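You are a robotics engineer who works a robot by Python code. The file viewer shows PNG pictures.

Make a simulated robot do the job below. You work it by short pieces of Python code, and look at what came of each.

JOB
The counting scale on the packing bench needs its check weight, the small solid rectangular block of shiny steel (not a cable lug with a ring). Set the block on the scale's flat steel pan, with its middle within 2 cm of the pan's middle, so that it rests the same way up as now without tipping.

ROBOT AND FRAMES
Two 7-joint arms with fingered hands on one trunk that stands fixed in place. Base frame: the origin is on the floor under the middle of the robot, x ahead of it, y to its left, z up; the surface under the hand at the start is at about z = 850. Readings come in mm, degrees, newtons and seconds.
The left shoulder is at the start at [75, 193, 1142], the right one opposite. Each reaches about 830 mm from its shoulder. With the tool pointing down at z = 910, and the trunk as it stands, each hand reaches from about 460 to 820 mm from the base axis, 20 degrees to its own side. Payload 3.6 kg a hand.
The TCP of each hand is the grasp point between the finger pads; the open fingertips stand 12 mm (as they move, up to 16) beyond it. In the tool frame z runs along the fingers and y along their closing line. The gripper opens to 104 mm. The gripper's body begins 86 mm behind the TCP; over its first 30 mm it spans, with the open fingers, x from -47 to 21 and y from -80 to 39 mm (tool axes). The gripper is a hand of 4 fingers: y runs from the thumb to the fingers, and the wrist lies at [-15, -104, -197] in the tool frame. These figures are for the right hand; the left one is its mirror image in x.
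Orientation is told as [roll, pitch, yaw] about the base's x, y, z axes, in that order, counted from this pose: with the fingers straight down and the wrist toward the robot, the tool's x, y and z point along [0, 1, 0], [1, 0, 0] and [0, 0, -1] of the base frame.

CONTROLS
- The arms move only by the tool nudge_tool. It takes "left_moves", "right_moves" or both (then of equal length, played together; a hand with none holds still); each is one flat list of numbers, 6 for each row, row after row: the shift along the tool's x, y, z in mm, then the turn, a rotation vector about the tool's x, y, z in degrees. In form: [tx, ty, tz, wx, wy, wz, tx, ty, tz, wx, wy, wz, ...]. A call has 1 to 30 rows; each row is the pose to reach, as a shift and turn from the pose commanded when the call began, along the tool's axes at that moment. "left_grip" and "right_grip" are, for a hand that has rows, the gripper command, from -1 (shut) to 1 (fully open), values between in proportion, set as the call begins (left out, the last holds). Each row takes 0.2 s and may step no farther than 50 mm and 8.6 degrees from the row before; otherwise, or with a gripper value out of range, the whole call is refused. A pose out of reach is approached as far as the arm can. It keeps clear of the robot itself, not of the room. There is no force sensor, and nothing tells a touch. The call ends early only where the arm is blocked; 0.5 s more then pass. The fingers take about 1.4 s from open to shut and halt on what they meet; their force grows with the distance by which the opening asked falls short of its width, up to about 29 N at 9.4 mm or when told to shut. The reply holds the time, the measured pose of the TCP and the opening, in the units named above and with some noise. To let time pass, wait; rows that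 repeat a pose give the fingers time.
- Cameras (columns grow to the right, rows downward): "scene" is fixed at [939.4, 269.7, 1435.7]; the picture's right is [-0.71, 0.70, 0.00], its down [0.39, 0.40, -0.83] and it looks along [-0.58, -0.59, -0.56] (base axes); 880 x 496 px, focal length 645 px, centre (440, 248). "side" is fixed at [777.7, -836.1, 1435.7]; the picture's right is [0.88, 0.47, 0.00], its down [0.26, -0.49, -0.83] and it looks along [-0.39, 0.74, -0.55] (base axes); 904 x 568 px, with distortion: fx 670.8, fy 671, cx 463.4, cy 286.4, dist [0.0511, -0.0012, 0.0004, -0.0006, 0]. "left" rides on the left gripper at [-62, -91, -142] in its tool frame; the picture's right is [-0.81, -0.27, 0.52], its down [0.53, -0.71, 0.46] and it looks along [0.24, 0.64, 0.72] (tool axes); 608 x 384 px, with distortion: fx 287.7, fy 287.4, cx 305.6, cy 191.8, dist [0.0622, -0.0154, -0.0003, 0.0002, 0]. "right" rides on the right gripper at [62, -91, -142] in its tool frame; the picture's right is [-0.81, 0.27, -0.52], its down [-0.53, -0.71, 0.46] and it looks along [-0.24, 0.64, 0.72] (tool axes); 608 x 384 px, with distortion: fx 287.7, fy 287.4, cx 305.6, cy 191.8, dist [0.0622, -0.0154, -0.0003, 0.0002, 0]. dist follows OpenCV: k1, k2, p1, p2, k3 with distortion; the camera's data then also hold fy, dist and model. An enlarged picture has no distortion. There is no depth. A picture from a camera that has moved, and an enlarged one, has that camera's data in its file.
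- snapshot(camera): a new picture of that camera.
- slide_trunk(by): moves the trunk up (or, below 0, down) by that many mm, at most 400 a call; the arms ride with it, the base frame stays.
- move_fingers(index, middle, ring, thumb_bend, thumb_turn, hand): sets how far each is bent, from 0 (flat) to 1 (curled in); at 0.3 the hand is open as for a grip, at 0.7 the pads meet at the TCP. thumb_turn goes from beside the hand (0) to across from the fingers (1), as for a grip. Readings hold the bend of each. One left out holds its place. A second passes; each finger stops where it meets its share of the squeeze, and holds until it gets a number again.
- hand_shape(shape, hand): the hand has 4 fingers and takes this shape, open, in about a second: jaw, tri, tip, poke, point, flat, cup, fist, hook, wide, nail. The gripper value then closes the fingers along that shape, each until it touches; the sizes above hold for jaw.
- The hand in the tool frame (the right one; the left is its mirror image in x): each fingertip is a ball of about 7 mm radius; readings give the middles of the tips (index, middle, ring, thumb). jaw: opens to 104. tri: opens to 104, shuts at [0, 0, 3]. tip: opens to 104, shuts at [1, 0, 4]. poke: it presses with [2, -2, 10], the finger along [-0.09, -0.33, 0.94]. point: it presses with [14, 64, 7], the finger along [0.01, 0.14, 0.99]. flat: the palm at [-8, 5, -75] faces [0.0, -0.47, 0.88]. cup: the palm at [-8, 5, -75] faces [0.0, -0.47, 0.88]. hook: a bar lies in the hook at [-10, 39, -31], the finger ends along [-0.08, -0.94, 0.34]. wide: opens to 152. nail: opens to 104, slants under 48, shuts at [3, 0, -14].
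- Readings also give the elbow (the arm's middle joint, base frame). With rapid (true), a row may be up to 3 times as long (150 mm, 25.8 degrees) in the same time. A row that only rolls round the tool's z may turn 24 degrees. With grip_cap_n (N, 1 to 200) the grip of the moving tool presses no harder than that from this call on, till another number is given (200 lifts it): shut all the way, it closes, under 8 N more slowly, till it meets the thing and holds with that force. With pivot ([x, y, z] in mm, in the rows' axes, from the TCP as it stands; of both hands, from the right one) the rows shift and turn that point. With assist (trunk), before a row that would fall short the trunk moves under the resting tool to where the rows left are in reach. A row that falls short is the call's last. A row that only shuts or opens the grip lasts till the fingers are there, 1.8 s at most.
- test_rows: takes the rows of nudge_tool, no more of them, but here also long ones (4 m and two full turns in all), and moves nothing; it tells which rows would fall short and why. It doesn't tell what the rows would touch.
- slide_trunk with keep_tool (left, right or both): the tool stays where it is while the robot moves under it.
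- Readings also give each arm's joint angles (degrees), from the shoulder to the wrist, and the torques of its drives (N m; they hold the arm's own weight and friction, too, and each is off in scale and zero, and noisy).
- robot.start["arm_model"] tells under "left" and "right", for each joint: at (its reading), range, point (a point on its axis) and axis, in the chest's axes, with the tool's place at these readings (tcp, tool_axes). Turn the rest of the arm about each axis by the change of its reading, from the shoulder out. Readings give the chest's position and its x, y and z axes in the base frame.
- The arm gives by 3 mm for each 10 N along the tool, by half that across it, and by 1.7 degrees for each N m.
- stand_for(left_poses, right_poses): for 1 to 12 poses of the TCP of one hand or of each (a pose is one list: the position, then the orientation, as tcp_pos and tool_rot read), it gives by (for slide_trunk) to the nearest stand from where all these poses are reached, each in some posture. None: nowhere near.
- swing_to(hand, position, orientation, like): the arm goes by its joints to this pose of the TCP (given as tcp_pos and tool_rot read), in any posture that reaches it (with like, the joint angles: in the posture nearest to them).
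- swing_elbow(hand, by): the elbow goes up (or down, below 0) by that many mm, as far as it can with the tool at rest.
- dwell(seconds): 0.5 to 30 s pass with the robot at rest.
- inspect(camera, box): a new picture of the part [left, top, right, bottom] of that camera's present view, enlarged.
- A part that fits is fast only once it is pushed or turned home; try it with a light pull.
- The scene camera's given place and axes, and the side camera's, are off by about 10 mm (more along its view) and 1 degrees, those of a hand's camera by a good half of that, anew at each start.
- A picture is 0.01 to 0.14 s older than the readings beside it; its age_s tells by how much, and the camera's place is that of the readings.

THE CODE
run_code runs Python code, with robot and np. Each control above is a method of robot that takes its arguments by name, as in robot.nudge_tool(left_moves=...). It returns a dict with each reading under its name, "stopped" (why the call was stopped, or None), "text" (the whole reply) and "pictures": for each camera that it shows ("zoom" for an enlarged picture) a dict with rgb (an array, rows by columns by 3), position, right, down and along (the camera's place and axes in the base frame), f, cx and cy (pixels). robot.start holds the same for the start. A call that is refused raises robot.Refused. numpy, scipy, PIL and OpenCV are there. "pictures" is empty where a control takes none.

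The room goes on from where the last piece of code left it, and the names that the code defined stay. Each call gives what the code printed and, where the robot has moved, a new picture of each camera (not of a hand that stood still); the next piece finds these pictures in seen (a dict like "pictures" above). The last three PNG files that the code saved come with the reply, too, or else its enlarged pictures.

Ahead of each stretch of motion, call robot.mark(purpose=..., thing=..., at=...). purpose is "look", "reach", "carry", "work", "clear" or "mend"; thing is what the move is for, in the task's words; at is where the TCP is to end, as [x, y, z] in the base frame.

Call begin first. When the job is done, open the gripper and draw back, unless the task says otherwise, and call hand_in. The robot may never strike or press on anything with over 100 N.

Request:
begin()

```text
The code runs in /workdir/runs/start0.
clock: 0.0
left_tcp_pos: [574.2, 4.6, 1190.7]
left_tool_rot: [0.0, 0.0, 0.1]
left_gripper_width: 103.9
left_shape: jaw
left_bend: [0.3, 0.3, 0.3, 0.3, 0.97]
left_fingertips: [[-6.5, 57.7, 3.3], [11.3, 58.5, 4.1], [28.7, 60.6, 0.0], [-0.2, -58.9, 2.8]]
left_joint angles: [125.5, 8.1, -48.0, 80.7, 48.9, -115.2, 51.0]
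left_joint torques: [24.17, 0.03, 3.77, 1.68, -0.62, 0.46, 0.0]
left_elbow: [382.4, 213.8, 1190.6]
right_tcp_pos: [389.4, -431.4, 1095.7]
right_tool_rot: [0.0, 0.0, 0.1]
right_gripper_width: 103.6
right_shape: jaw
right_bend: [0.3, 0.3, 0.3, 0.3, 0.97]
right_fingertips: [[6.3, 58.6, 3.0], [-11.4, 59.8, 3.8], [-29.0, 59.9, 0.1], [-0.4, -59.0, 2.0]]
right_joint angles: [1.9, 79.2, 67.7, 117.2, 87.0, -93.9, 17.1]
right_joint torques: [5.18, 11.42, 5.7, -0.44, -0.25, 0.84, -0.01]
right_elbow: [70.2, -506.0, 1108.3]
trunk travel left (down, up): [-375.0, 161.0]
chest position: [56.5, 0.1, 1151.2]
chest axes: [[0.8653, 0.0, -0.5013], [0.0, 1.0, 0.0], [0.5013, 0.0, 0.8653]]
at 0 s; pictures: scene, right, left, side
```

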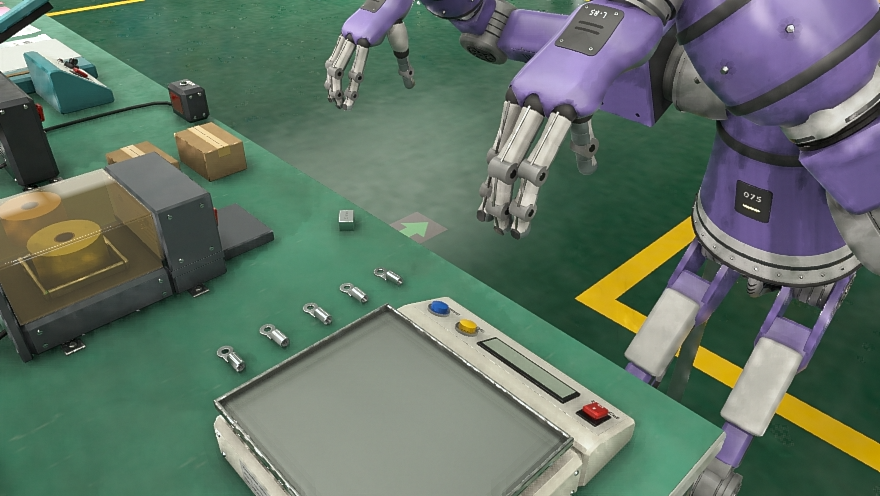

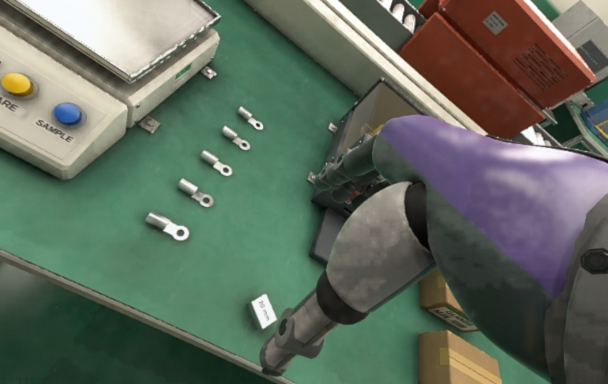

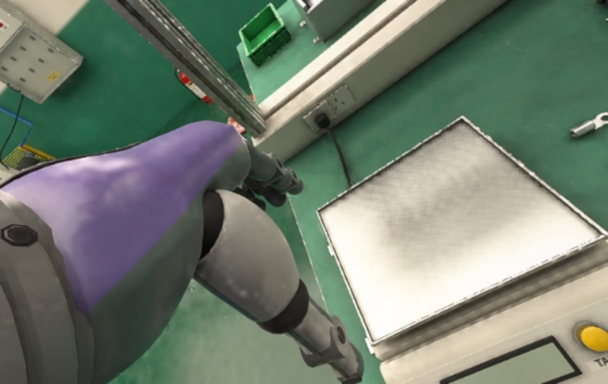

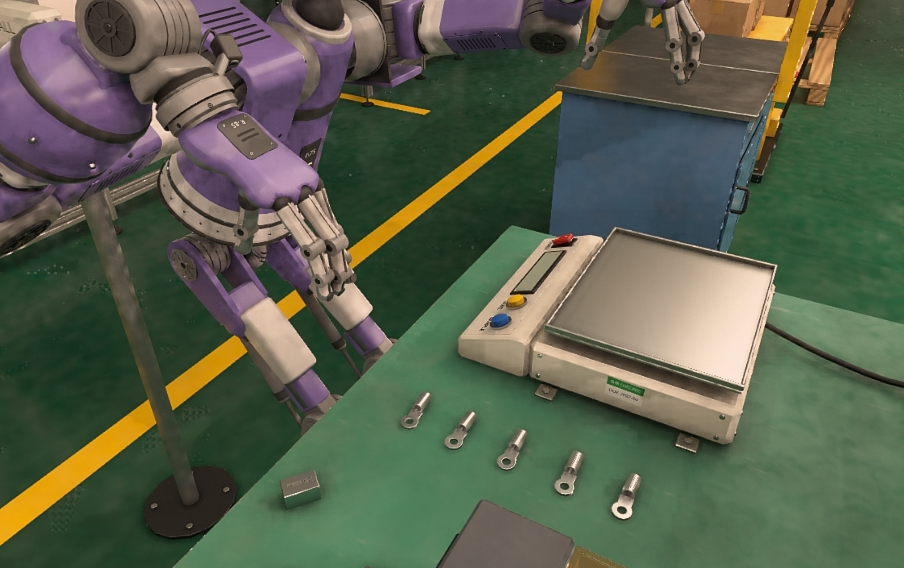

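```python
import numpy as np, cv2
from PIL import Image
S=robot.start
print(S.keys())
for k,p in S['pictures'].items():
    print(k,{a:(b if a!='rgb' else b.shape) for a,b in p.items()})
print(S['arm_model'])
z1=robot.inspect(camera='side',box=[260,450,340,525])
z2=robot.inspect(camera='scene',box=[310,190,385,250])
z3=robot.inspect(camera='right',box=[225,275,305,345])
for z in (z1,z2,z3):
    p=z['pictures']['zoom']; print({a:(b if a!='rgb' else b.shape) for a,b in p.items()})
```

```text
dict_keys(['stopped', 'text', 'clock', 'left_tcp_pos', 'left_tool_rot', 'left_gripper_width', 'left_shape', 'left_bend', 'left_fingertips', 'left_joint angles', 'left_joint torques', 'left_elbow', 'right_tcp_pos', 'right_tool_rot', 'right_gripper_width', 'right_shape', 'right_bend', 'right_fingertips', 'right_joint angles', 'right_joint torques', 'right_elbow', 'trunk travel left (down, up)', 'chest position', 'chest axes', 'pictures', 'arm_model'])
scene {'position': array([ 939.4,  269.7, 1435.7]), 'right': array([-0.7148,  0.6993,  0.    ]), 'down': array([ 0.3893,  0.3979, -0.8308]), 'along': array([-0.581 , -0.5938, -0.5566]), 'f': 644.6, 'cx': 440.0, 'cy': 248.0, 'age_s': 0.035, 'rgb': (496, 880, 3)}
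right {'position': array([ 298.8, -369. , 1236.5]), 'right': array([ 0.2761, -0.8106,  0.5165]), 'down': array([-0.713 , -0.533 , -0.4555]), 'along': array([ 0.6446, -0.2424, -0.7251]), 'f': 287.7, 'cx': 305.6, 'cy': 191.8, 'fy': 287.4, 'dist': array([ 0.0622, -0.0154, -0.0003,  0.0002,  0.    ]), 'model': 'radial', 'age_s': 0.053, 'rgb': (384, 608, 3)}
left {'position': array([ 483.3,  -57.1, 1332.1]), 'right': array([-0.2751, -0.8099, -0.5181]), 'down': array([-0.7126,  0.5335, -0.4556]), 'along': array([ 0.6454,  0.2439, -0.7239]), 'f': 287.7, 'cx': 305.6, 'cy': 191.8, 'fy': 287.4, 'dist': array([ 0.0622, -0.0154, -0.0003,  0.0002,  0.    ]), 'model': 'radial', 'age_s': 0.054, 'rgb': (384, 608, 3)}
side {'position': array([ 777.7, -836.1, 1435.7]), 'right': array([0.8832, 0.4689, 0.    ]), 'down': array([ 0.2596, -0.489 , -0.8327]), 'along': array([-0.3905,  0.7355, -0.5537]), 'f': 670.8, 'cx': 463.4, 'cy': 286.4, 'fy': 671.0, 'dist': array([ 0.0511, -0.0012,  0.0004, -0.0006,  0.    ]), 'model': 'radial', 'age_s': 0.041, 'rgb': (568, 904, 3)}
{'left': {'at': [125.51, 8.09, -47.97, 80.7, 48.9, -115.17, 50.96], 'range': [[-66.0, 170.0], [-23.0, 147.0], [-147.0, 147.0], [2.0, 144.0], [-164.0, 164.0], [-115.0, 115.0], [-172.0, 172.0]], 'point': [[20.0, 124.6, 0.0], [20.0, 192.6, 0.0], [95.4, 205.8, 53.8], [262.6, 215.1, 197.1], [271.6, 157.8, 274.4], [238.4, 20.1, 409.7], [289.0, 20.2, 388.3]], 'axis': [[0.0, -1.0, 0.0], [-0.5808, 0.0, 0.814], [-0.8059, -0.1408, -0.575], [0.5081, -0.6629, -0.5499], [0.1696, 0.703, -0.6907], [-0.3024, -0.63, -0.7154], [-0.9211, -0.0001, 0.3894]], 'slides': [False, False, False, False, False, False, False], 'tcp': [427.6, 5.2, 291.4], 'tool_axes': [[-0.0002, 1.0, -0.0001], [0.8653, 0.0002, 0.5012], [0.5012, 0.0, -0.8653]]}, 'right': {'at':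 [1.92, 79.19, 67.65, 117.19, 86.97, -93.91, 17.14], 'range': [[-66.0, 170.0], [-23.0, 147.0], [-147.0, 147.0], [2.0, 144.0], [-164.0, 164.0], [-115.0, 115.0], [-172.0, 172.0]], 'point': [[20.0, -124.6, 0.0], [20.0, -192.6, 0.0], [20.6, -284.6, -17.5], [32.2, -504.1, -31.6], [65.4, -504.8, 59.2], [125.7, -447.1, 236.3], [176.4, -447.0, 214.9]], 'axis': [[0.0, -1.0, 0.0], [-0.9994, 0.0, -0.0334], [0.0063, -0.9823, -0.1874], [-0.9369, -0.0713, 0.3423], [0.3081, 0.2946, 0.9046], [0.1155, -0.9554, 0.2718], [0.9211, 0.0006, -0.3894]], 'slides': [False, False, False, False, False, False, False], 'tcp': [314.9, -432.0, 118.0], 'tool_axes': [[-0.0008, 1.0, -0.0004], [0.8653, 0.0009, 0.5012], [0.5012, 0.0001, -0.8653]]}}
{'position': array([ 777.7, -836.1, 1435.7]), 'right': array([0.8832, 0.4689, 0.    ]), 'down': array([ 0.2596, -0.489 , -0.8327]), 'along': array([-0.3905,  0.7355, -0.5537]), 'f': 5155.2, 'cx': 1697.1, 'cy': -1246.8, 'age_s': 0.041, 'rgb': (571, 904, 3)}
{'position': array([ 939.4,  269.7, 1435.7]), 'right': array([-0.7148,  0.6993,  0.    ]), 'down': array([ 0.3893,  0.3979, -0.8308]), 'along': array([-0.581 , -0.5938, -0.5566]), 'f': 5329.0, 'cx': 1204.7, 'cy': 479.5, 'age_s': 0.035, 'rgb': (496, 880, 3)}
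{'position': array([ 298.8, -369. , 1236.5]), 'right': array([ 0.2761, -0.8106,  0.5165]), 'down': array([-0.713 , -0.533 , -0.4555]), 'along': array([ 0.6446, -0.2424, -0.7251]), 'f': 1613.0, 'cx': 529.6, 'cy': -462.9, 'age_s': 0.053, 'rgb': (384, 608, 3)}
at 0 s; pictures: 002_zoom.png, 003_zoom.png, 004_zoom.png
```

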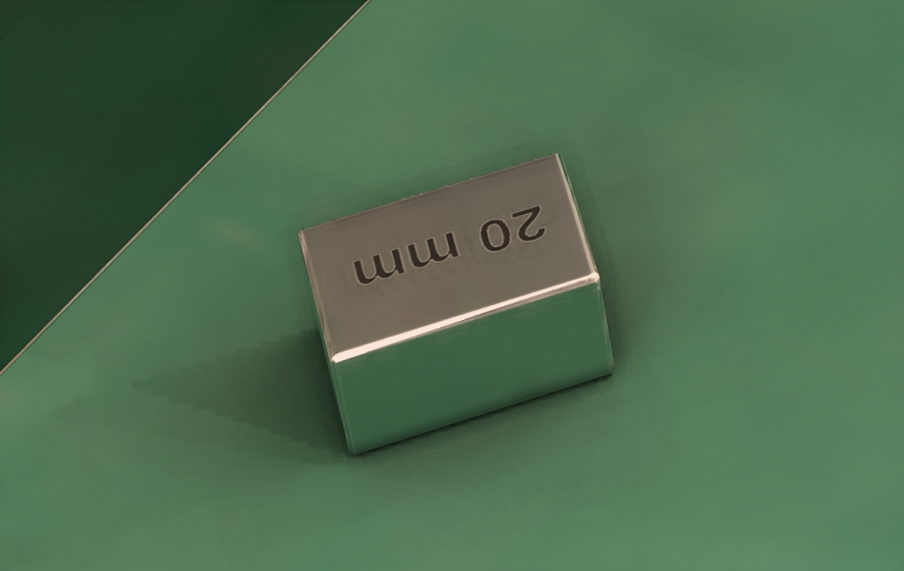

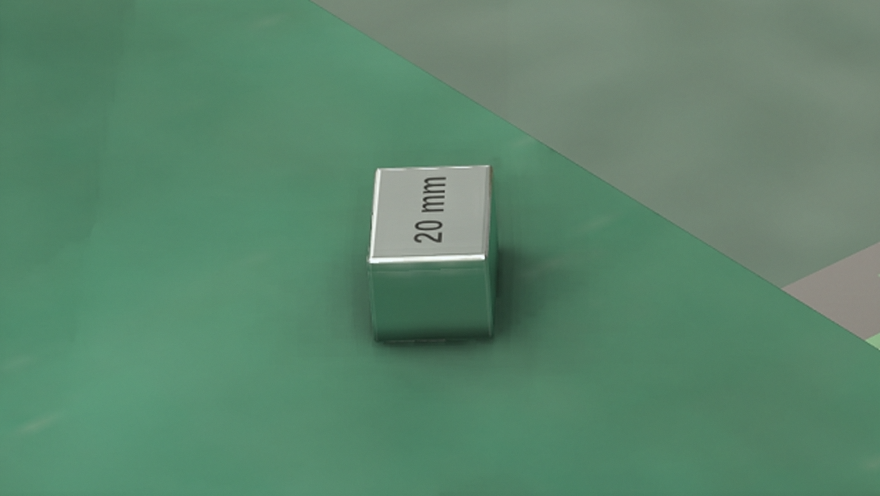

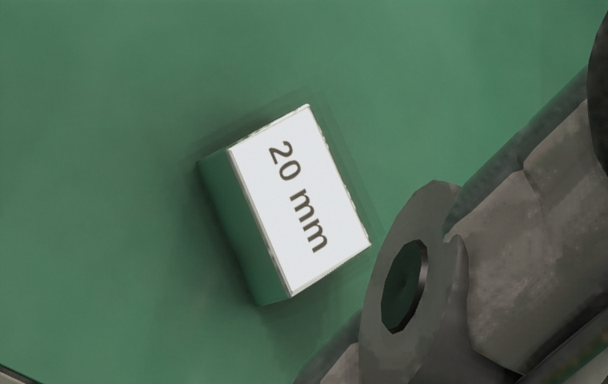

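```python
def ray(p,u,v):
    if 'dist' in p and p.get('dist') is not None:
        K=np.array([[p['f'],0,p['cx']],[0,p.get('fy',p['f']),p['cy']],[0,0,1]])
        x,y=cv2.undistortPoints(np.array([[[u,v]]],float),K,np.array(p['dist']))[0,0]
    else:
        x,y=(u-p['cx'])/p['f'],(v-p['cy'])/p['f']
    d=x*np.array(p['right'])+y*np.array(p['down'])+np.array(p['along'])
    return np.array(p['position'],float),d/np.linalg.norm(d)
def tri(rs):
    A=np.zeros((3,3));b=np.zeros(3)
    for o,d in rs:
        M=np.eye(3)-np.outer(d,d);A+=M;b+=M@o
    X=np.linalg.solve(A,b)
    return X,[round(float(np.linalg.norm(np.cross(X-o,d))),1) for o,d in rs]
def onz(r,z):
    o,d=r;return o+d*(z-o[2])/d[2]
Z1,Z2,Z3=[z['pictures']['zoom'] for z in (z1,z2,z3)]
# corners: A near '2' top of the text, B near '2' bottom of text, C near 'mm' bottom, D near 'mm' top
side=dict(A=(598,276),B=(559,153),C=(300,231),D=(333,360))
scene=dict(A=(369,261),B=(486,258),C=(492,166),D=(377,168))
right=dict(A=(308,104),B=(228,150),C=(291,297),D=(371,244))
for k in 'ABCD':
    rs=[ray(Z1,*side[k]),ray(Z2,*scene[k]),ray(Z3,*right[k])]
    print(k,tri(rs),[onz(r,870).round(1) for r in rs])
for r in [ray(Z1,353,455),ray(Z1,613,373),ray(Z2,375,341),ray(Z2,492,337),ray(Z3,197,163),ray(Z3,259,307)]:
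    print(onz(r,850).round(1))
za=robot.inspect(camera='side',box=[520,205,800,460])
zb=robot.inspect(camera='scene',box=[190,280,650,496])
zc=robot.inspect(camera='left',box=[300,100,608,384])
for z in (za,zb,zc):
    p=z['pictures']['zoom']; print({a:(b if a!='rgb' else b.shape) for a,b in p.items()})
```

```text
A (array([ 428.80758744, -491.02625476,  881.17391009]), [3.9, 2.9, 4.4]) [array([ 422.5, -488.7,  870. ]), array([ 414.5, -509.5,  870. ]), array([ 435.3, -491. ,  870. ])]
B (array([ 411.09819439, -476.8052311 ,  881.17162558]), [3.7, 2.6, 4.1]) [array([ 404.1, -474. ,  870. ]), array([ 396.8, -493.8,  870. ]), array([ 417.5, -477.1,  870. ])]
C (array([ 389.03359553, -503.53137273,  881.38079327]), [4.5, 3.3, 5.2]) [array([ 381.2, -501.8,  870. ]), array([ 373.1, -522.2,  870. ]), array([ 395.4, -503.8,  870. ])]
D (array([ 406.87670751, -517.98328411,  881.41912986]), [4.7, 3.6, 5.5]) [array([ 399.8, -516.8,  870. ]), array([ 390.7, -538.3,  870. ]), array([ 413.4, -517.9,  870. ])]
[ 399.5 -516.7  850. ]
[ 422.4 -489.   850. ]
[ 414.1 -510.9  850. ]
[ 396.  -495.3  850. ]
[ 418.  -477.1  850. ]
[ 395.7 -504.5  850. ]
{'position': array([ 777.7, -836.1, 1435.7]), 'right': array([0.8832, 0.4689, 0.    ]), 'down': array([ 0.2596, -0.489 , -0.8327]), 'along': array([-0.3905,  0.7355, -0.5537]), 'f': 1505.7, 'cx': 15.3, 'cy': 182.4, 'age_s': 0.041, 'rgb': (571, 904, 3)}
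{'position': array([ 939.4,  269.7, 1435.7]), 'right': array([-0.7148,  0.6993,  0.    ]), 'down': array([ 0.3893,  0.3979, -0.8308]), 'along': array([-0.581 , -0.5938, -0.5566]), 'f': 1233.2, 'cx': 478.3, 'cy': 21.6, 'age_s': 0.035, 'rgb': (496, 880, 3)}
{'position': array([ 483.3,  -57.1, 1332.1]), 'right': array([-0.2751, -0.8099, -0.5181]), 'down': array([-0.7126,  0.5335, -0.4556]), 'along': array([ 0.6454,  0.2439, -0.7239]), 'f': 395.4, 'cx': 197.7, 'cy': 125.4, 'age_s': 0.054, 'rgb': (384, 608, 3)}
at 0 s; pictures: 005_zoom.png, 006_zoom.png, 007_zoom.png
```

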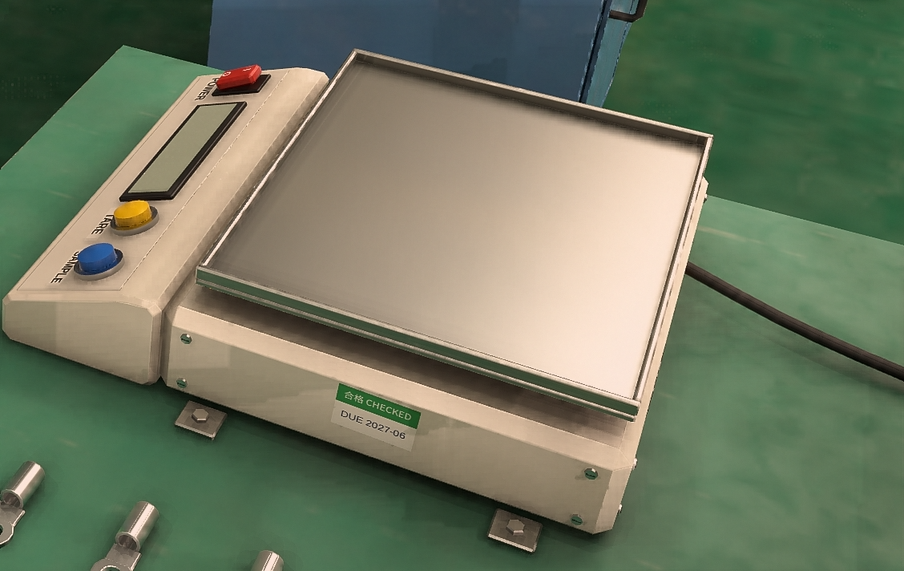

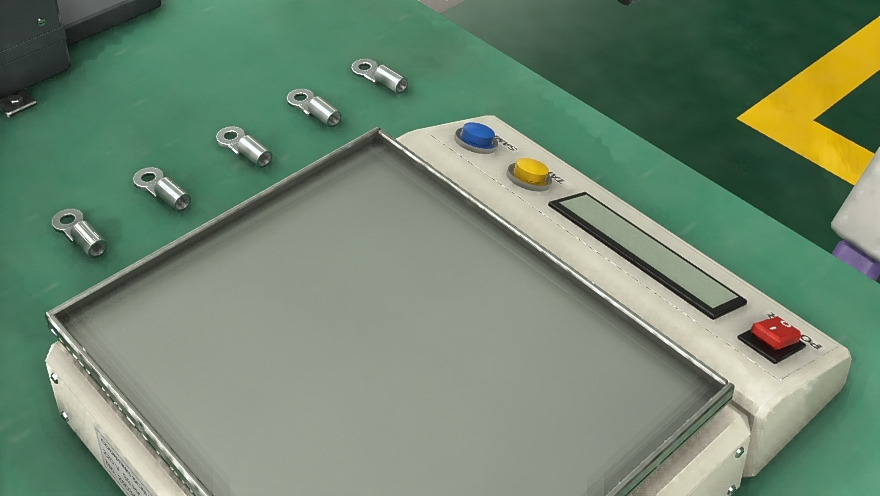

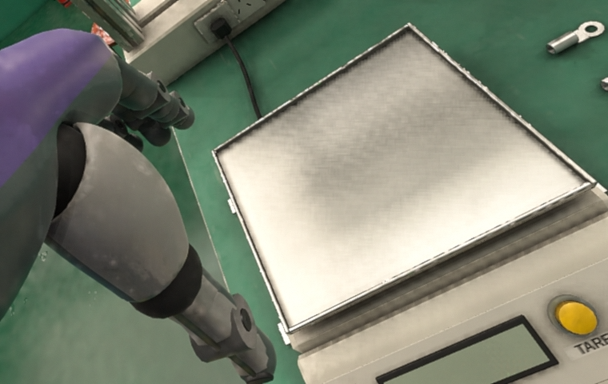

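```python
from scipy.spatial.transform import Rotation as Rot
R0=np.array([[0,1,0],[1,0,0],[0,0,-1]],float).T
def Rtool(rpy): return Rot.from_euler('xyz',rpy,degrees=True).as_matrix()@R0
def proj(p,X):
    d=np.array(X,float)-p['position']
    c=np.array([d@p['right'],d@p['down'],d@p['along']])
    if p.get('dist') is not None:
        K=np.array([[p['f'],0,p['cx']],[0,p.get('fy',p['f']),p['cy']],[0,0,1]])
        return cv2.projectPoints(c[None],np.zeros(3),np.zeros(3),K,np.array(p['dist']))[0][0,0]
    return np.array([p['cx']+p['f']*c[0]/c[2],p['cy']+p['f']*c[1]/c[2]])
def tips(r,h):
    R=Rtool(r[h+'_tool_rot']);return np.array(r[h+'_tcp_pos'])+np.array(r[h+'_fingertips'])@R.T
ZA,ZB,ZC=[z['pictures']['zoom'] for z in (za,zb,zc)]
def show(cam,box,pts,name):
    z=robot.inspect(camera=cam,box=box)['pictures']['zoom']
    im=z['rgb'].copy()
    for X in pts:
        u,v=proj(z,X); dist=(np.array(X)-z['position'])@z['along']
        if abs(u)<3000 and abs(v)<3000:
            cv2.circle(im,(int(u),int(v)),int(7*z['f']/dist),(255,0,0),1)
            print(name,np.round(X,1),round(u,1),round(v,1),round(7*z['f']/dist,1))
    Image.fromarray(im).save(name+'.png')
    return z
TR=tips(S,'right');TL=tips(S,'left')
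F1=show('side',[220,200,380,320],TR,'f1')
F2=show('scene',[300,30,440,125],TR,'f2')
F3=show('scene',[450,130,630,255],TL,'f3')
```

```text
f1 [ 448.  -425.  1092.7] 719.2 405.4 36.0
f1 [ 449.2 -442.7 1091.9] 670.4 456.0 36.8
f1 [ 449.4 -460.3 1095.6] 612.5 487.1 37.7
f1 [ 330.4 -431.9 1093.7] 232.5 270.5 33.8
f2 [ 448.  -425.  1092.7] 296.1 446.2 26.5
f2 [ 449.2 -442.7 1091.9] 252.3 432.0 26.2
f2 [ 449.4 -460.3 1095.6] 211.4 401.3 26.0
f2 [ 330.4 -431.9 1093.7] 611.7 325.1 24.5
f3 [ 631.9   -1.8 1187.4] 203.4 353.4 37.5
f3 [ 632.7   16.  1186.6] 272.1 394.9 38.3
f3 [ 634.7   33.4 1190.7] 339.3 417.0 39.5
f3 [ 515.3    4.3 1187.9] 598.0 162.2 33.0
at 0 s; pictures: f1.png, f2.png, f3.png
```

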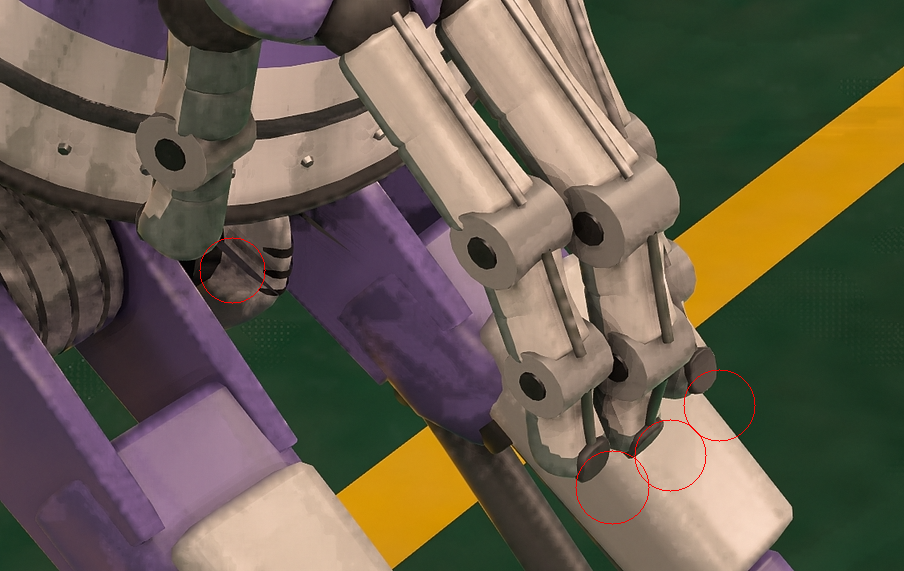

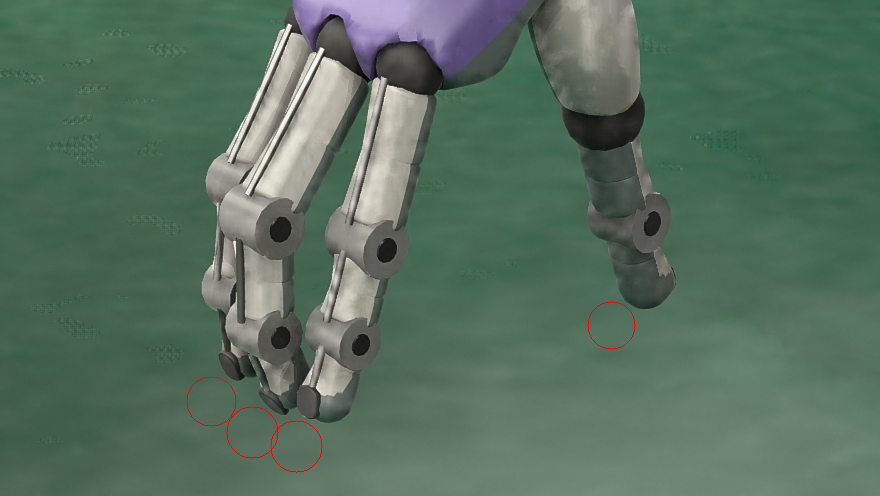

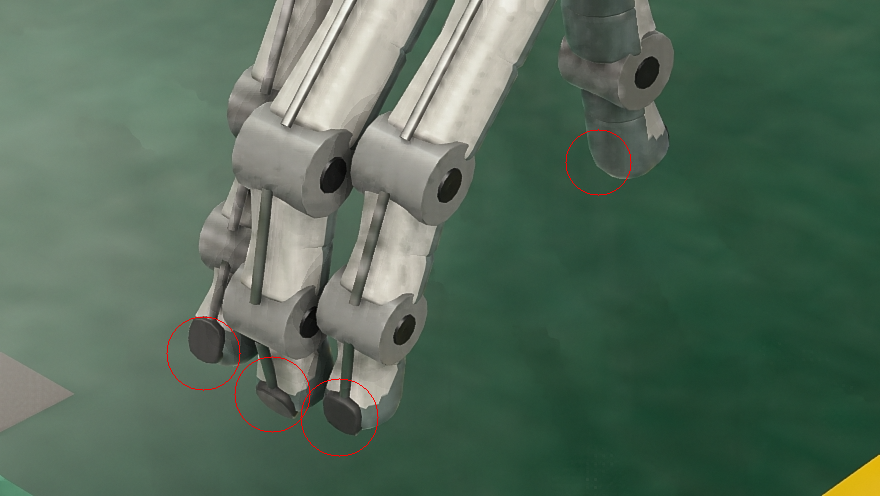

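```python
F4=show('side',[570,0,720,95],TL,'f4')
G1=show('side',[390,375,660,535],[],'g1')
G2=show('right',[0,30,290,250],[],'g2')
```

```text
f4 [ 631.9   -1.8 1187.4] 682.4 515.4 35.2
f4 [ 632.7   16.  1186.6] 705.8 496.0 34.6
f4 [ 634.7   33.4 1190.7] 738.9 454.6 34.2
f4 [ 515.3    4.3 1187.9] 131.8 425.7 33.1
at 0 s; pictures: f4.png, g1.png, g2.png
```

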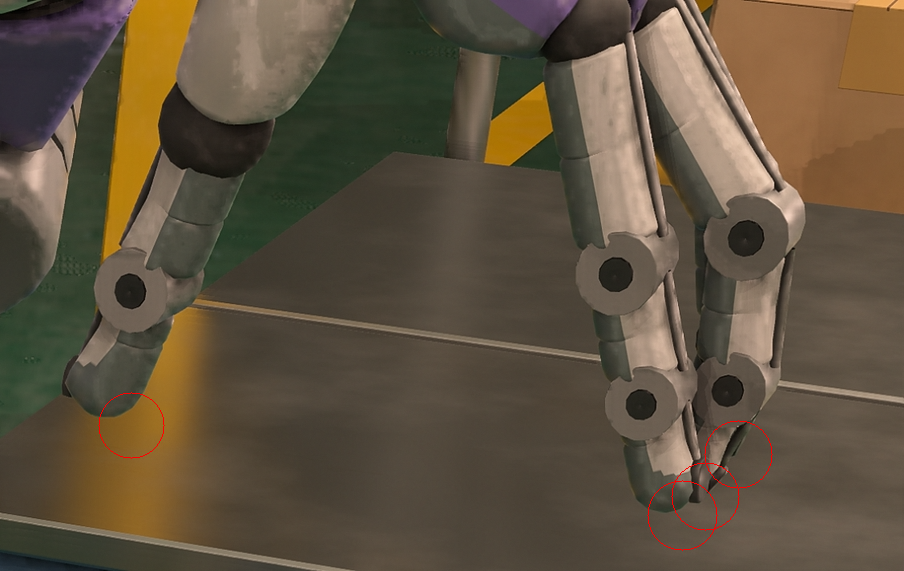

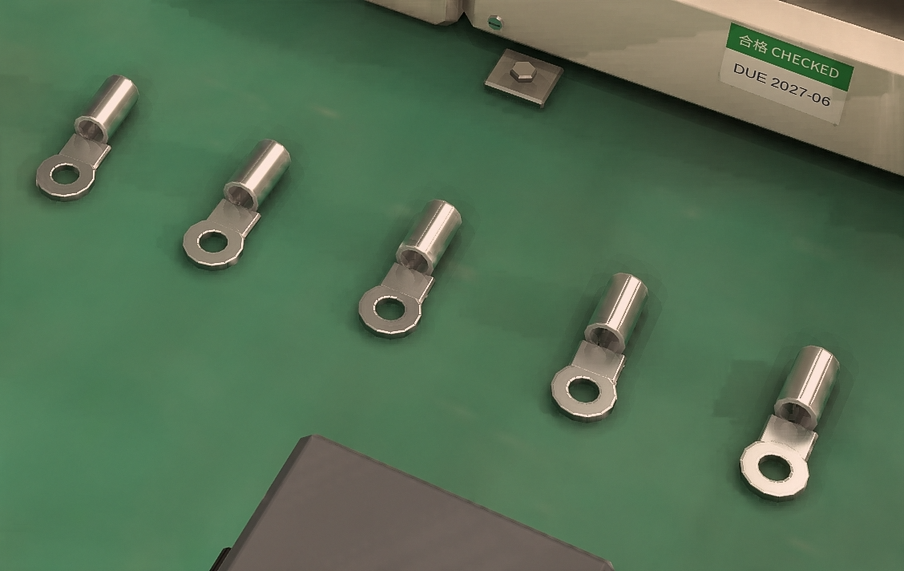

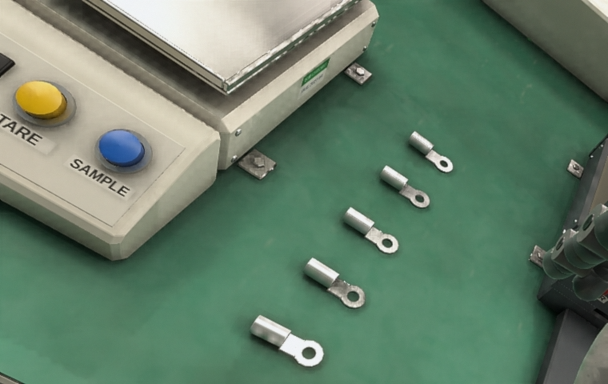

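```python
H1=show('right',[230,120,450,384],TR,'h1')
H2=show('left',[230,100,450,384],TL,'h2')
H3=show('right',[90,0,250,100],[],'h3')
```

```text
h1 [ 448.  -425.  1092.7] 278.9 83.8 13.9
h1 [ 449.2 -442.7 1091.9] 305.9 101.6 13.6
h1 [ 449.4 -460.3 1095.6] 336.7 116.3 13.5
h1 [ 330.4 -431.9 1093.7] 211.4 338.3 21.4
h2 [ 631.9   -1.8 1187.4] 238.1 106.0 12.9
h2 [ 632.7   16.  1186.6] 213.0 123.3 12.6
h2 [ 634.7   33.4 1190.7] 183.6 133.9 12.5
h2 [ 515.3    4.3 1187.9] 303.6 339.2 19.8
at 0 s; pictures: h1.png, h2.png, h3.png
```

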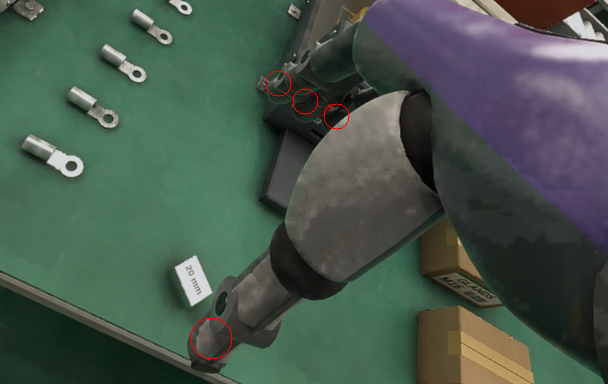

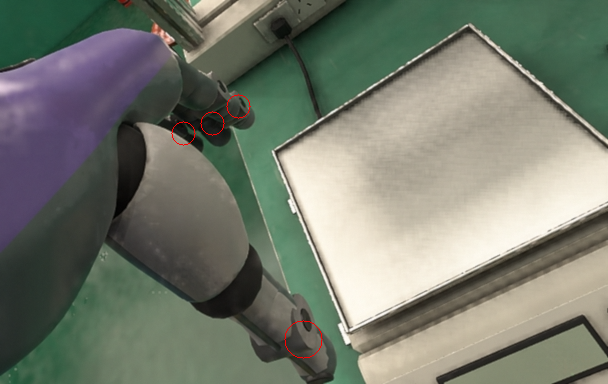

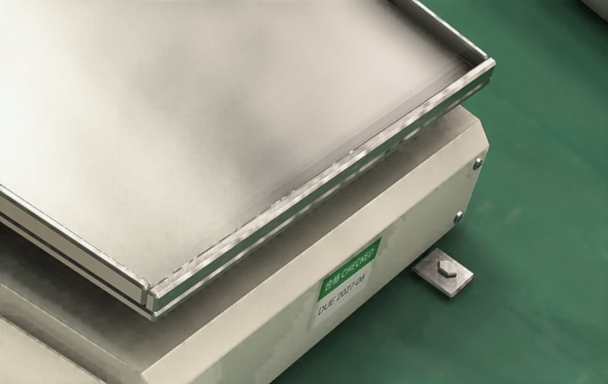

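```python
from scipy.optimize import least_squares
obs=[] # (cam,pic,name,u,v,sig_px)
def add(cam,p,d,s):
    for k,(u,v) in d.items(): obs.append((cam,p,k,u,v,s))
add('side',Z1,side,3);add('scene',Z2,scene,3);add('right',Z3,right,2.5)
add('side',Z1,dict(Db=(353,455),Ab=(613,374)),4);add('scene',Z2,dict(Ab=(374,341),Bb=(492,338)),4);add('right',Z3,dict(Bb=(197,163),Cb=(259,307)),4)
add('side',ZA,dict(P1=(197,267),P2=(639,403),P3=(713,135),P4=(355,49),blue=(97,254),yel=(132,210),b1=(200,414),b2=(516,525)),1.5)
add('scene',ZB,dict(P1=(378,128),P2=(46,314),P4=(734,386),blue=(478,131),yel=(531,168),L1=(365,67),L2=(301,97),L3=(230,135),L4=(148,177),L5=(67,219)),1.3)
add('left',ZC,dict(P1=(596,183),P2=(409,24),P3=(213,151),P4=(287,333),yel=(577,318),L5=(591,29)),1.5)
add('right',H3,dict(P1=(152,291),P2=(494,60),b2=(447,267)),2.5)
add('right',G2,dict(blue=(119,147),yel=(38,98),L1=(309,353),L2=(353,296),L3=(387,243),L4=(420,198),L5=(445,164),b1=(259,161)),1.2)
add('side',G1,dict(L1=(65,174),L2=(213,241),L3=(390,307),L4=(583,390),L5=(774,467)),1.5)
known={'Ri':TR[0],'Rr':TR[2],'Rt':TR[3],'Li':TL[0],'Lr':TL[2],'Lt':TL[3]}
add('side',F1,dict(Rr=(563,441),Rt=(181,222)),8)
add('scene',F2,dict(Ri=(329,395),Rt=(645,280)),6)
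add('scene',F3,dict(Lr=(366,393),Lt=(628,141)),8)
add('side',F4,dict(Li=(665,477),Lt=(106,380)),8)
cams=['side','scene','right','left']
def corr(p,c):
    R=Rot.from_rotvec(np.radians(c[3:6])).as_matrix()
    q=dict(p);q['position']=p['position']+c[:3]
    for a in('right','down','along'): q[a]=R@p[a]
    return q
def BA():
    names=sorted({o[2] for o in obs}-set(known))
    X0=[]
    for n in names:
        rs=[ray(o[1],o[3],o[4]) for o in obs if o[2]==n]
        X0.append(tri(rs)[0] if len(rs)>1 else onz(rs[0],855))
    def unpack(x):
        C={c:x[6*i:6*i+6] for i,c in enumerate(cams)}
        P=dict(zip(names,x[24:].reshape(-1,3)));P.update(known);return C,P
    def res(x):
        C,P=unpack(x);r=[]
        for cam,p,k,u,v,s in obs: r+=list((proj(corr(p,C[cam]),P[k])-[u,v])/s)
        for c in cams:
            m=1 if c in('side','scene') else .55
            r+=list(C[c][:3]/(8*m))+list(C[c][3:]/(.7*m))
        for k in 'ABCD':
            r+=list((P[k][:2]-P[k+'b'][:2])/.5); r+=[(P[k][2]-P['A'][2])/.3,(P[k+'b'][2]-P['Ab'][2])/.3]
        for k in('P2','P3','P4'): r.append((P[k][2]-P['P1'][2])/.5)
        for k in('L2','L3','L4','L5'): r.append((P[k][2]-P['L1'][2])/.4)
        r.append((P['L1'][2]-P['Ab'][2]-3)/1.5)
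        return np.array(r)
    s=least_squares(res,np.r_[np.zeros(24),np.ravel(X0)],loss='soft_l1',f_scale=2)
    C,P=unpack(s.x)
    cov=np.linalg.inv(s.jac.T@s.jac);sd=np.sqrt(np.diag(cov))[24:].reshape(-1,3)
    print('cost',s.cost,len(s.fun))
    for c in cams: print(c,C[c].round(2))
    for n,e in zip(names,sd): print(n,P[n].round(1),e.round(1))
    for i,o in enumerate(obs):
        e=s.fun[2*i:2*i+2]
        if np.abs(e).max()>1.5: print('res',o[0],o[2],(e*o[5]).round(1))
    return C,P
C,P=BA()
blk=np.mean([P[k] for k in 'ABCD'],0);pan=np.mean([P[k] for k in('P1','P2','P3','P4')],0)
lo=(P['A']-P['D']+P['B']-P['C'])/2;sh=(P['B']-P['A']+P['C']-P['D'])/2
print(blk,pan,np.linalg.norm(lo),np.linalg.norm(sh),np.degrees(np.arctan2(lo[1],lo[0])),np.degrees(np.arctan2(sh[1],sh[0])))
```

```text
cost 11.178800532658471 180
side [  4.35   5.8  -10.11   0.07  -0.37   0.11]
scene [ 4.48 -1.58  1.63  1.06  0.07  0.61]
right [-0.21  1.02  2.31  0.02 -0.03  0.35]
left [ 2.02 -0.09  4.94 -0.03 -0.2  -0.67]
A [ 437.1 -490.2  869.7] [1.3 1.3 1.6]
Ab [ 437.2 -490.4  850.4] [1.3 1.3 1.7]
B [ 419.1 -475.8  869.7] [1.3 1.3 1.6]
Bb [ 419.1 -475.8  850.4] [1.3 1.3 1.7]
C [ 396.8 -503.1  869.7] [1.3 1.3 1.6]
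Cb [ 396.9 -503.2  850.4] [1.4 1.4 1.7]
D [ 415.  -517.6  869.7] [1.3 1.3 1.6]
Db [ 415.  -517.7  850.4] [1.4 1.4 1.7]
L1 [ 460.5 -355.   853.4] [1.2 1.2 1.5]
L2 [ 521.3 -357.9  853.4] [1.1 1.3 1.5]
L3 [ 586.7 -356.   853.5] [1.1 1.3 1.5]
L4 [ 655.  -357.5  853.4] [1.2 1.4 1.5]
L5 [ 717.2 -357.6  853.4] [1.3 1.4 1.5]
P1 [ 565.7 -208.9  937.8] [1.  1.2 1.2]
P2 [ 793.5 -209.4  937.8] [1.4 1.5 1.3]
P3 [793.3  67.4 937.8] [1.8 2.6 1.3]
P4 [565.6  68.3 937.8] [1.4 1.6 1.3]
b1 [ 583.2 -233.   858.1] [1.3 1.5 1.8]
b2 [ 755.7 -232.6  857.4] [1.5 1.8 1.9]
blue [ 496.3 -188.4  908.1] [1.2 1.3 1.3]
yel [ 496.3 -138.6  908.2] [1.1 1.3 1.3]
[ 417.00961745 -496.67502147  869.68949125] [679.51910489 -70.62938429 937.82063589] 35.240175487494376 23.157522335359243 50.96433092474071 141.41121760226548
at 0 s; pictures: none, as the robot has not moved
```

```python
def showc(cam,box,pts,name):
    z=robot.inspect(camera=cam,box=box)['pictures']['zoom']
    q=corr(z,C[cam]); im=z['rgb'].copy()
    for X in pts:
        u,v=proj(q,X)
        cv2.circle(im,(int(round(u)),int(round(v))),2,(255,0,0),-1)
        print(name,np.round(X,1),round(u,1),round(v,1))
    Image.fromarray(im).save(name+'.png'); return q
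K1=showc('scene',[350,290,430,335],[P['P1']+[3,3,-d] for d in (0,4,8,12,16)],'k1')
K2=showc('side',[590,218,670,268],[P['P4']+[3,-3,-d] for d in (0,4,8,12,16)],'k2')
K3=showc('right',[180,0,235,40],[P['P2']+[-3,3,-d] for d in (0,4,8,12,16)],'k3')
ps=corr(S['pictures']['side'],C['side']);pc=corr(S['pictures']['scene'],C['scene']);pr=corr(S['pictures']['right'],C['right'])
print('tray',tri([ray(ps,483,500),ray(pc,273,232),ray(pr,310,253)]))
print(onz(ray(pc,238,205),865), onz(ray(pc,246,168),850),onz(ray(pc,211,181),850))
```

```text
k1 [ 568.7 -205.9  937.8] 409.7 172.4
k1 [ 568.7 -205.9  933.8] 410.8 200.5
k1 [ 568.7 -205.9  929.8] 412.0 228.4
k1 [ 568.7 -205.9  925.8] 413.2 256.2
k1 [ 568.7 -205.9  921.8] 414.4 283.8
k2 [568.6  65.3 937.8] 297.5 116.0
k2 [568.6  65.3 933.8] 293.5 142.5
k2 [568.6  65.3 929.8] 289.6 168.9
k2 [568.6  65.3 925.8] 285.6 195.1
k2 [568.6  65.3 921.8] 281.7 221.3
k3 [ 790.5 -206.4  937.8] 403.9 142.7
k3 [ 790.5 -206.4  933.8] 397.1 162.9
k3 [ 790.5 -206.4  929.8] 390.3 183.0
k3 [ 790.5 -206.4  925.8] 383.6 202.8
k3 [ 790.5 -206.4  921.8] 377.0 222.4
tray (array([ 559.02932567, -490.24584805,  899.57575896]), [59.8, 3.4, 58.0])
[ 528.38948744 -656.67915464  865.        ] [ 435.48826958 -796.24883151  850.        ] [ 510.37543547 -793.44526761  850.        ]
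at 0 s; pictures: k1.png, k2.png, k3.png
```

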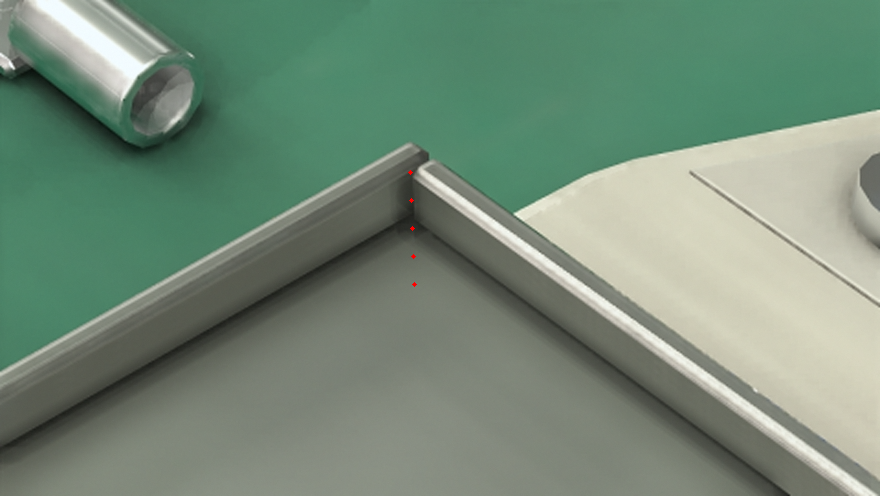

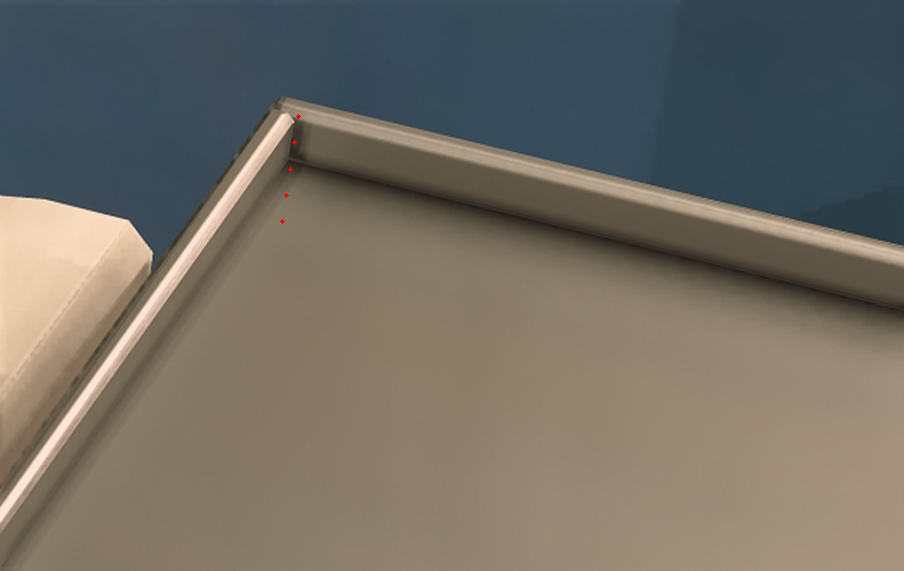

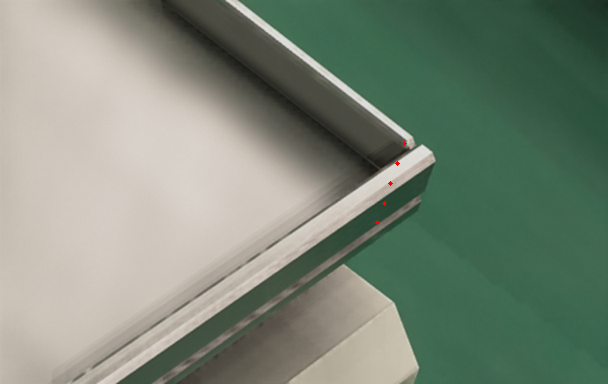

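```python
print('tray',tri([ray(pc,273,232),ray(pr,328,267)]), onz(ray(ps,483,500),870), onz(ray(pr,310,253),865))
cmd=dict(p=np.array([389.4,-431.4,1095.7]),yaw=0.0)
def rows(poses,c=None):
    c=c or cmd
    Rc=Rtool([0,0,c['yaw']]);out=[]
    for p,y in poses:
        out+=list(Rc.T@(np.array(p)-c['p']))+list(np.degrees(Rot.from_matrix(Rc.T@Rtool([0,0,y])).as_rotvec()))
    return [float(round(v,3)) for v in out]
gy=-38.9
for fy in (0,20,35):
    poses=[([417,-496.7,915],gy),([417,-496.7,868],gy),([420,-490,930],gy),([500,-350,985],(gy*2+fy)/3),([600,-200,990],(gy+2*fy)/3),([679.5,-70.6,975],fy),([679.5,-70.6,949],fy),([679.5,-70.6,1000],fy),([640,-150,1030],fy)]
    t=robot.test_rows(right_moves=rows(poses));print(fy,t['text'])
```

```text
tray (array([ 522.50639442, -569.91382717,  855.09293081]), [8.6, 8.6]) [ 593.00979509 -426.5180225   870.        ] [ 528.31685864 -535.48954254  865.        ]
0 every row is in reach
right fingertips at the last pose, as now bent (base frame): [[698.0, -144.0, 1027.0], [699.0, -161.0, 1026.0], [699.0, -178.0, 1030.0], [581.0, -150.0, 1028.0]]
20 every row is in reach
right fingertips at the last pose, as now bent (base frame): [[692.0, -125.0, 1027.0], [699.0, -140.0, 1026.0], [705.0, -156.0, 1030.0], [584.0, -171.0, 1028.0]]
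35 every row is in reach
right fingertips at the last pose, as now bent (base frame): [[684.0, -112.0, 1027.0], [694.0, -125.0, 1026.0], [704.0, -139.0, 1030.0], [592.0, -184.0, 1028.0]]
at 0 s; pictures: scene, side
```

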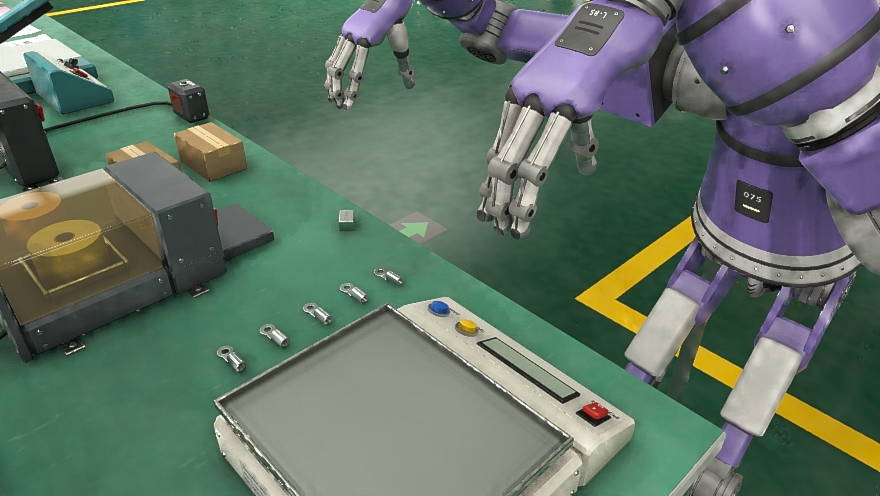

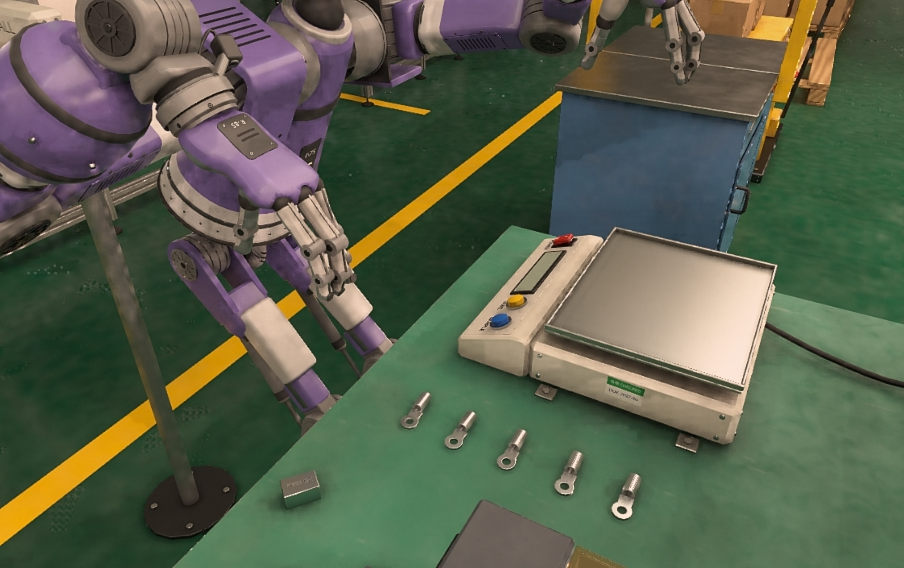

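```python
def smooth(n): 
    t=np.arange(1,n+1)/n; return t*t*(3-2*t)
def go(poses,grip=None,**kw):
    a=dict(right_moves=rows(poses),**kw)
    if grip is not None: a['right_grip']=grip
    r=robot.nudge_tool(**a)
    cmd['p']=np.array(poses[-1][0],float);cmd['yaw']=poses[-1][1]
    print(r['text']);return r
hov=np.array([417,-496.7,905.])
robot.mark(purpose='reach',thing='check weight (steel block)',at=[417,-496.7,868])
r=robot.hand_shape(shape='tri',hand='right');print(r['right_fingertips'],r['right_bend'],r['right_tcp_pos'])
p0=cmd['p'].copy();n=10;poses=[]
for s in smooth(n):
    h=1-(1-s)**1.6
    poses.append((np.r_[p0[:2]+(hov[:2]-p0[:2])*h,p0[2]+(hov[2]-p0[2])*s],gy*(1-(1-s)**1.2)))
r=go(poses,grip=0.0)
```

```text
[[8.7, 57.4, 3.3], [-9.2, 58.6, 3.9], [-25.3, -7.4, -49.2], [-0.4, -59.0, 2.0]] [0.31, 0.3, 0.92, 0.3, 0.97] [389.6, -431.4, 1095.8]
clock: 3.3
left_tcp_pos: [574.2, 4.5, 1190.8]
left_tool_rot: [0.0, 0.0, 0.1]
left_gripper_width: 103.9
left_shape: jaw
left_bend: [0.3, 0.3, 0.3, 0.3, 0.97]
left_fingertips: [[-6.5, 57.7, 3.3], [11.3, 58.5, 4.1], [28.7, 60.6, 0.0], [-0.2, -58.9, 2.8]]
left_joint angles: [125.8, 8.0, -47.9, 80.6, 48.9, -115.3, 50.9]
left_joint torques: [23.49, 0.12, 3.82, 1.67, -0.66, 0.45, -0.01]
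left_elbow: [384.9, 217.1, 1189.0]
right_tcp_pos: [416.4, -497.9, 904.4]
right_tool_rot: [0.0, 0.2, -38.8]
right_gripper_width: 51.4
right_shape: tri
right_bend: [0.5, 0.5, 0.95, 0.5, 1.0]
right_fingertips: [[7.6, 32.7, 3.9], [-7.6, 33.0, 4.2], [-25.2, -6.5, -55.4], [-0.6, -34.6, 2.4]]
right_joint angles: [-10.8, 72.7, 43.6, 118.6, 48.8, -76.1, 56.8]
right_joint torques: [4.37, 10.39, 7.27, 1.09, -0.59, 0.6, 0.01]
right_elbow: [44.4, -496.6, 1070.8]
right joints allow a turn about the tool's z of: [130.0, -200.0]
trunk travel left (down, up): [-375.0, 161.0]
chest position: [58.1, 0.3, 1150.6]
chest axes: [[0.8644, 0.0, -0.5029], [0.0, 1.0, 0.0], [0.5029, 0.0, 0.8644]]
at 3 s; pictures: scene, right, side
```

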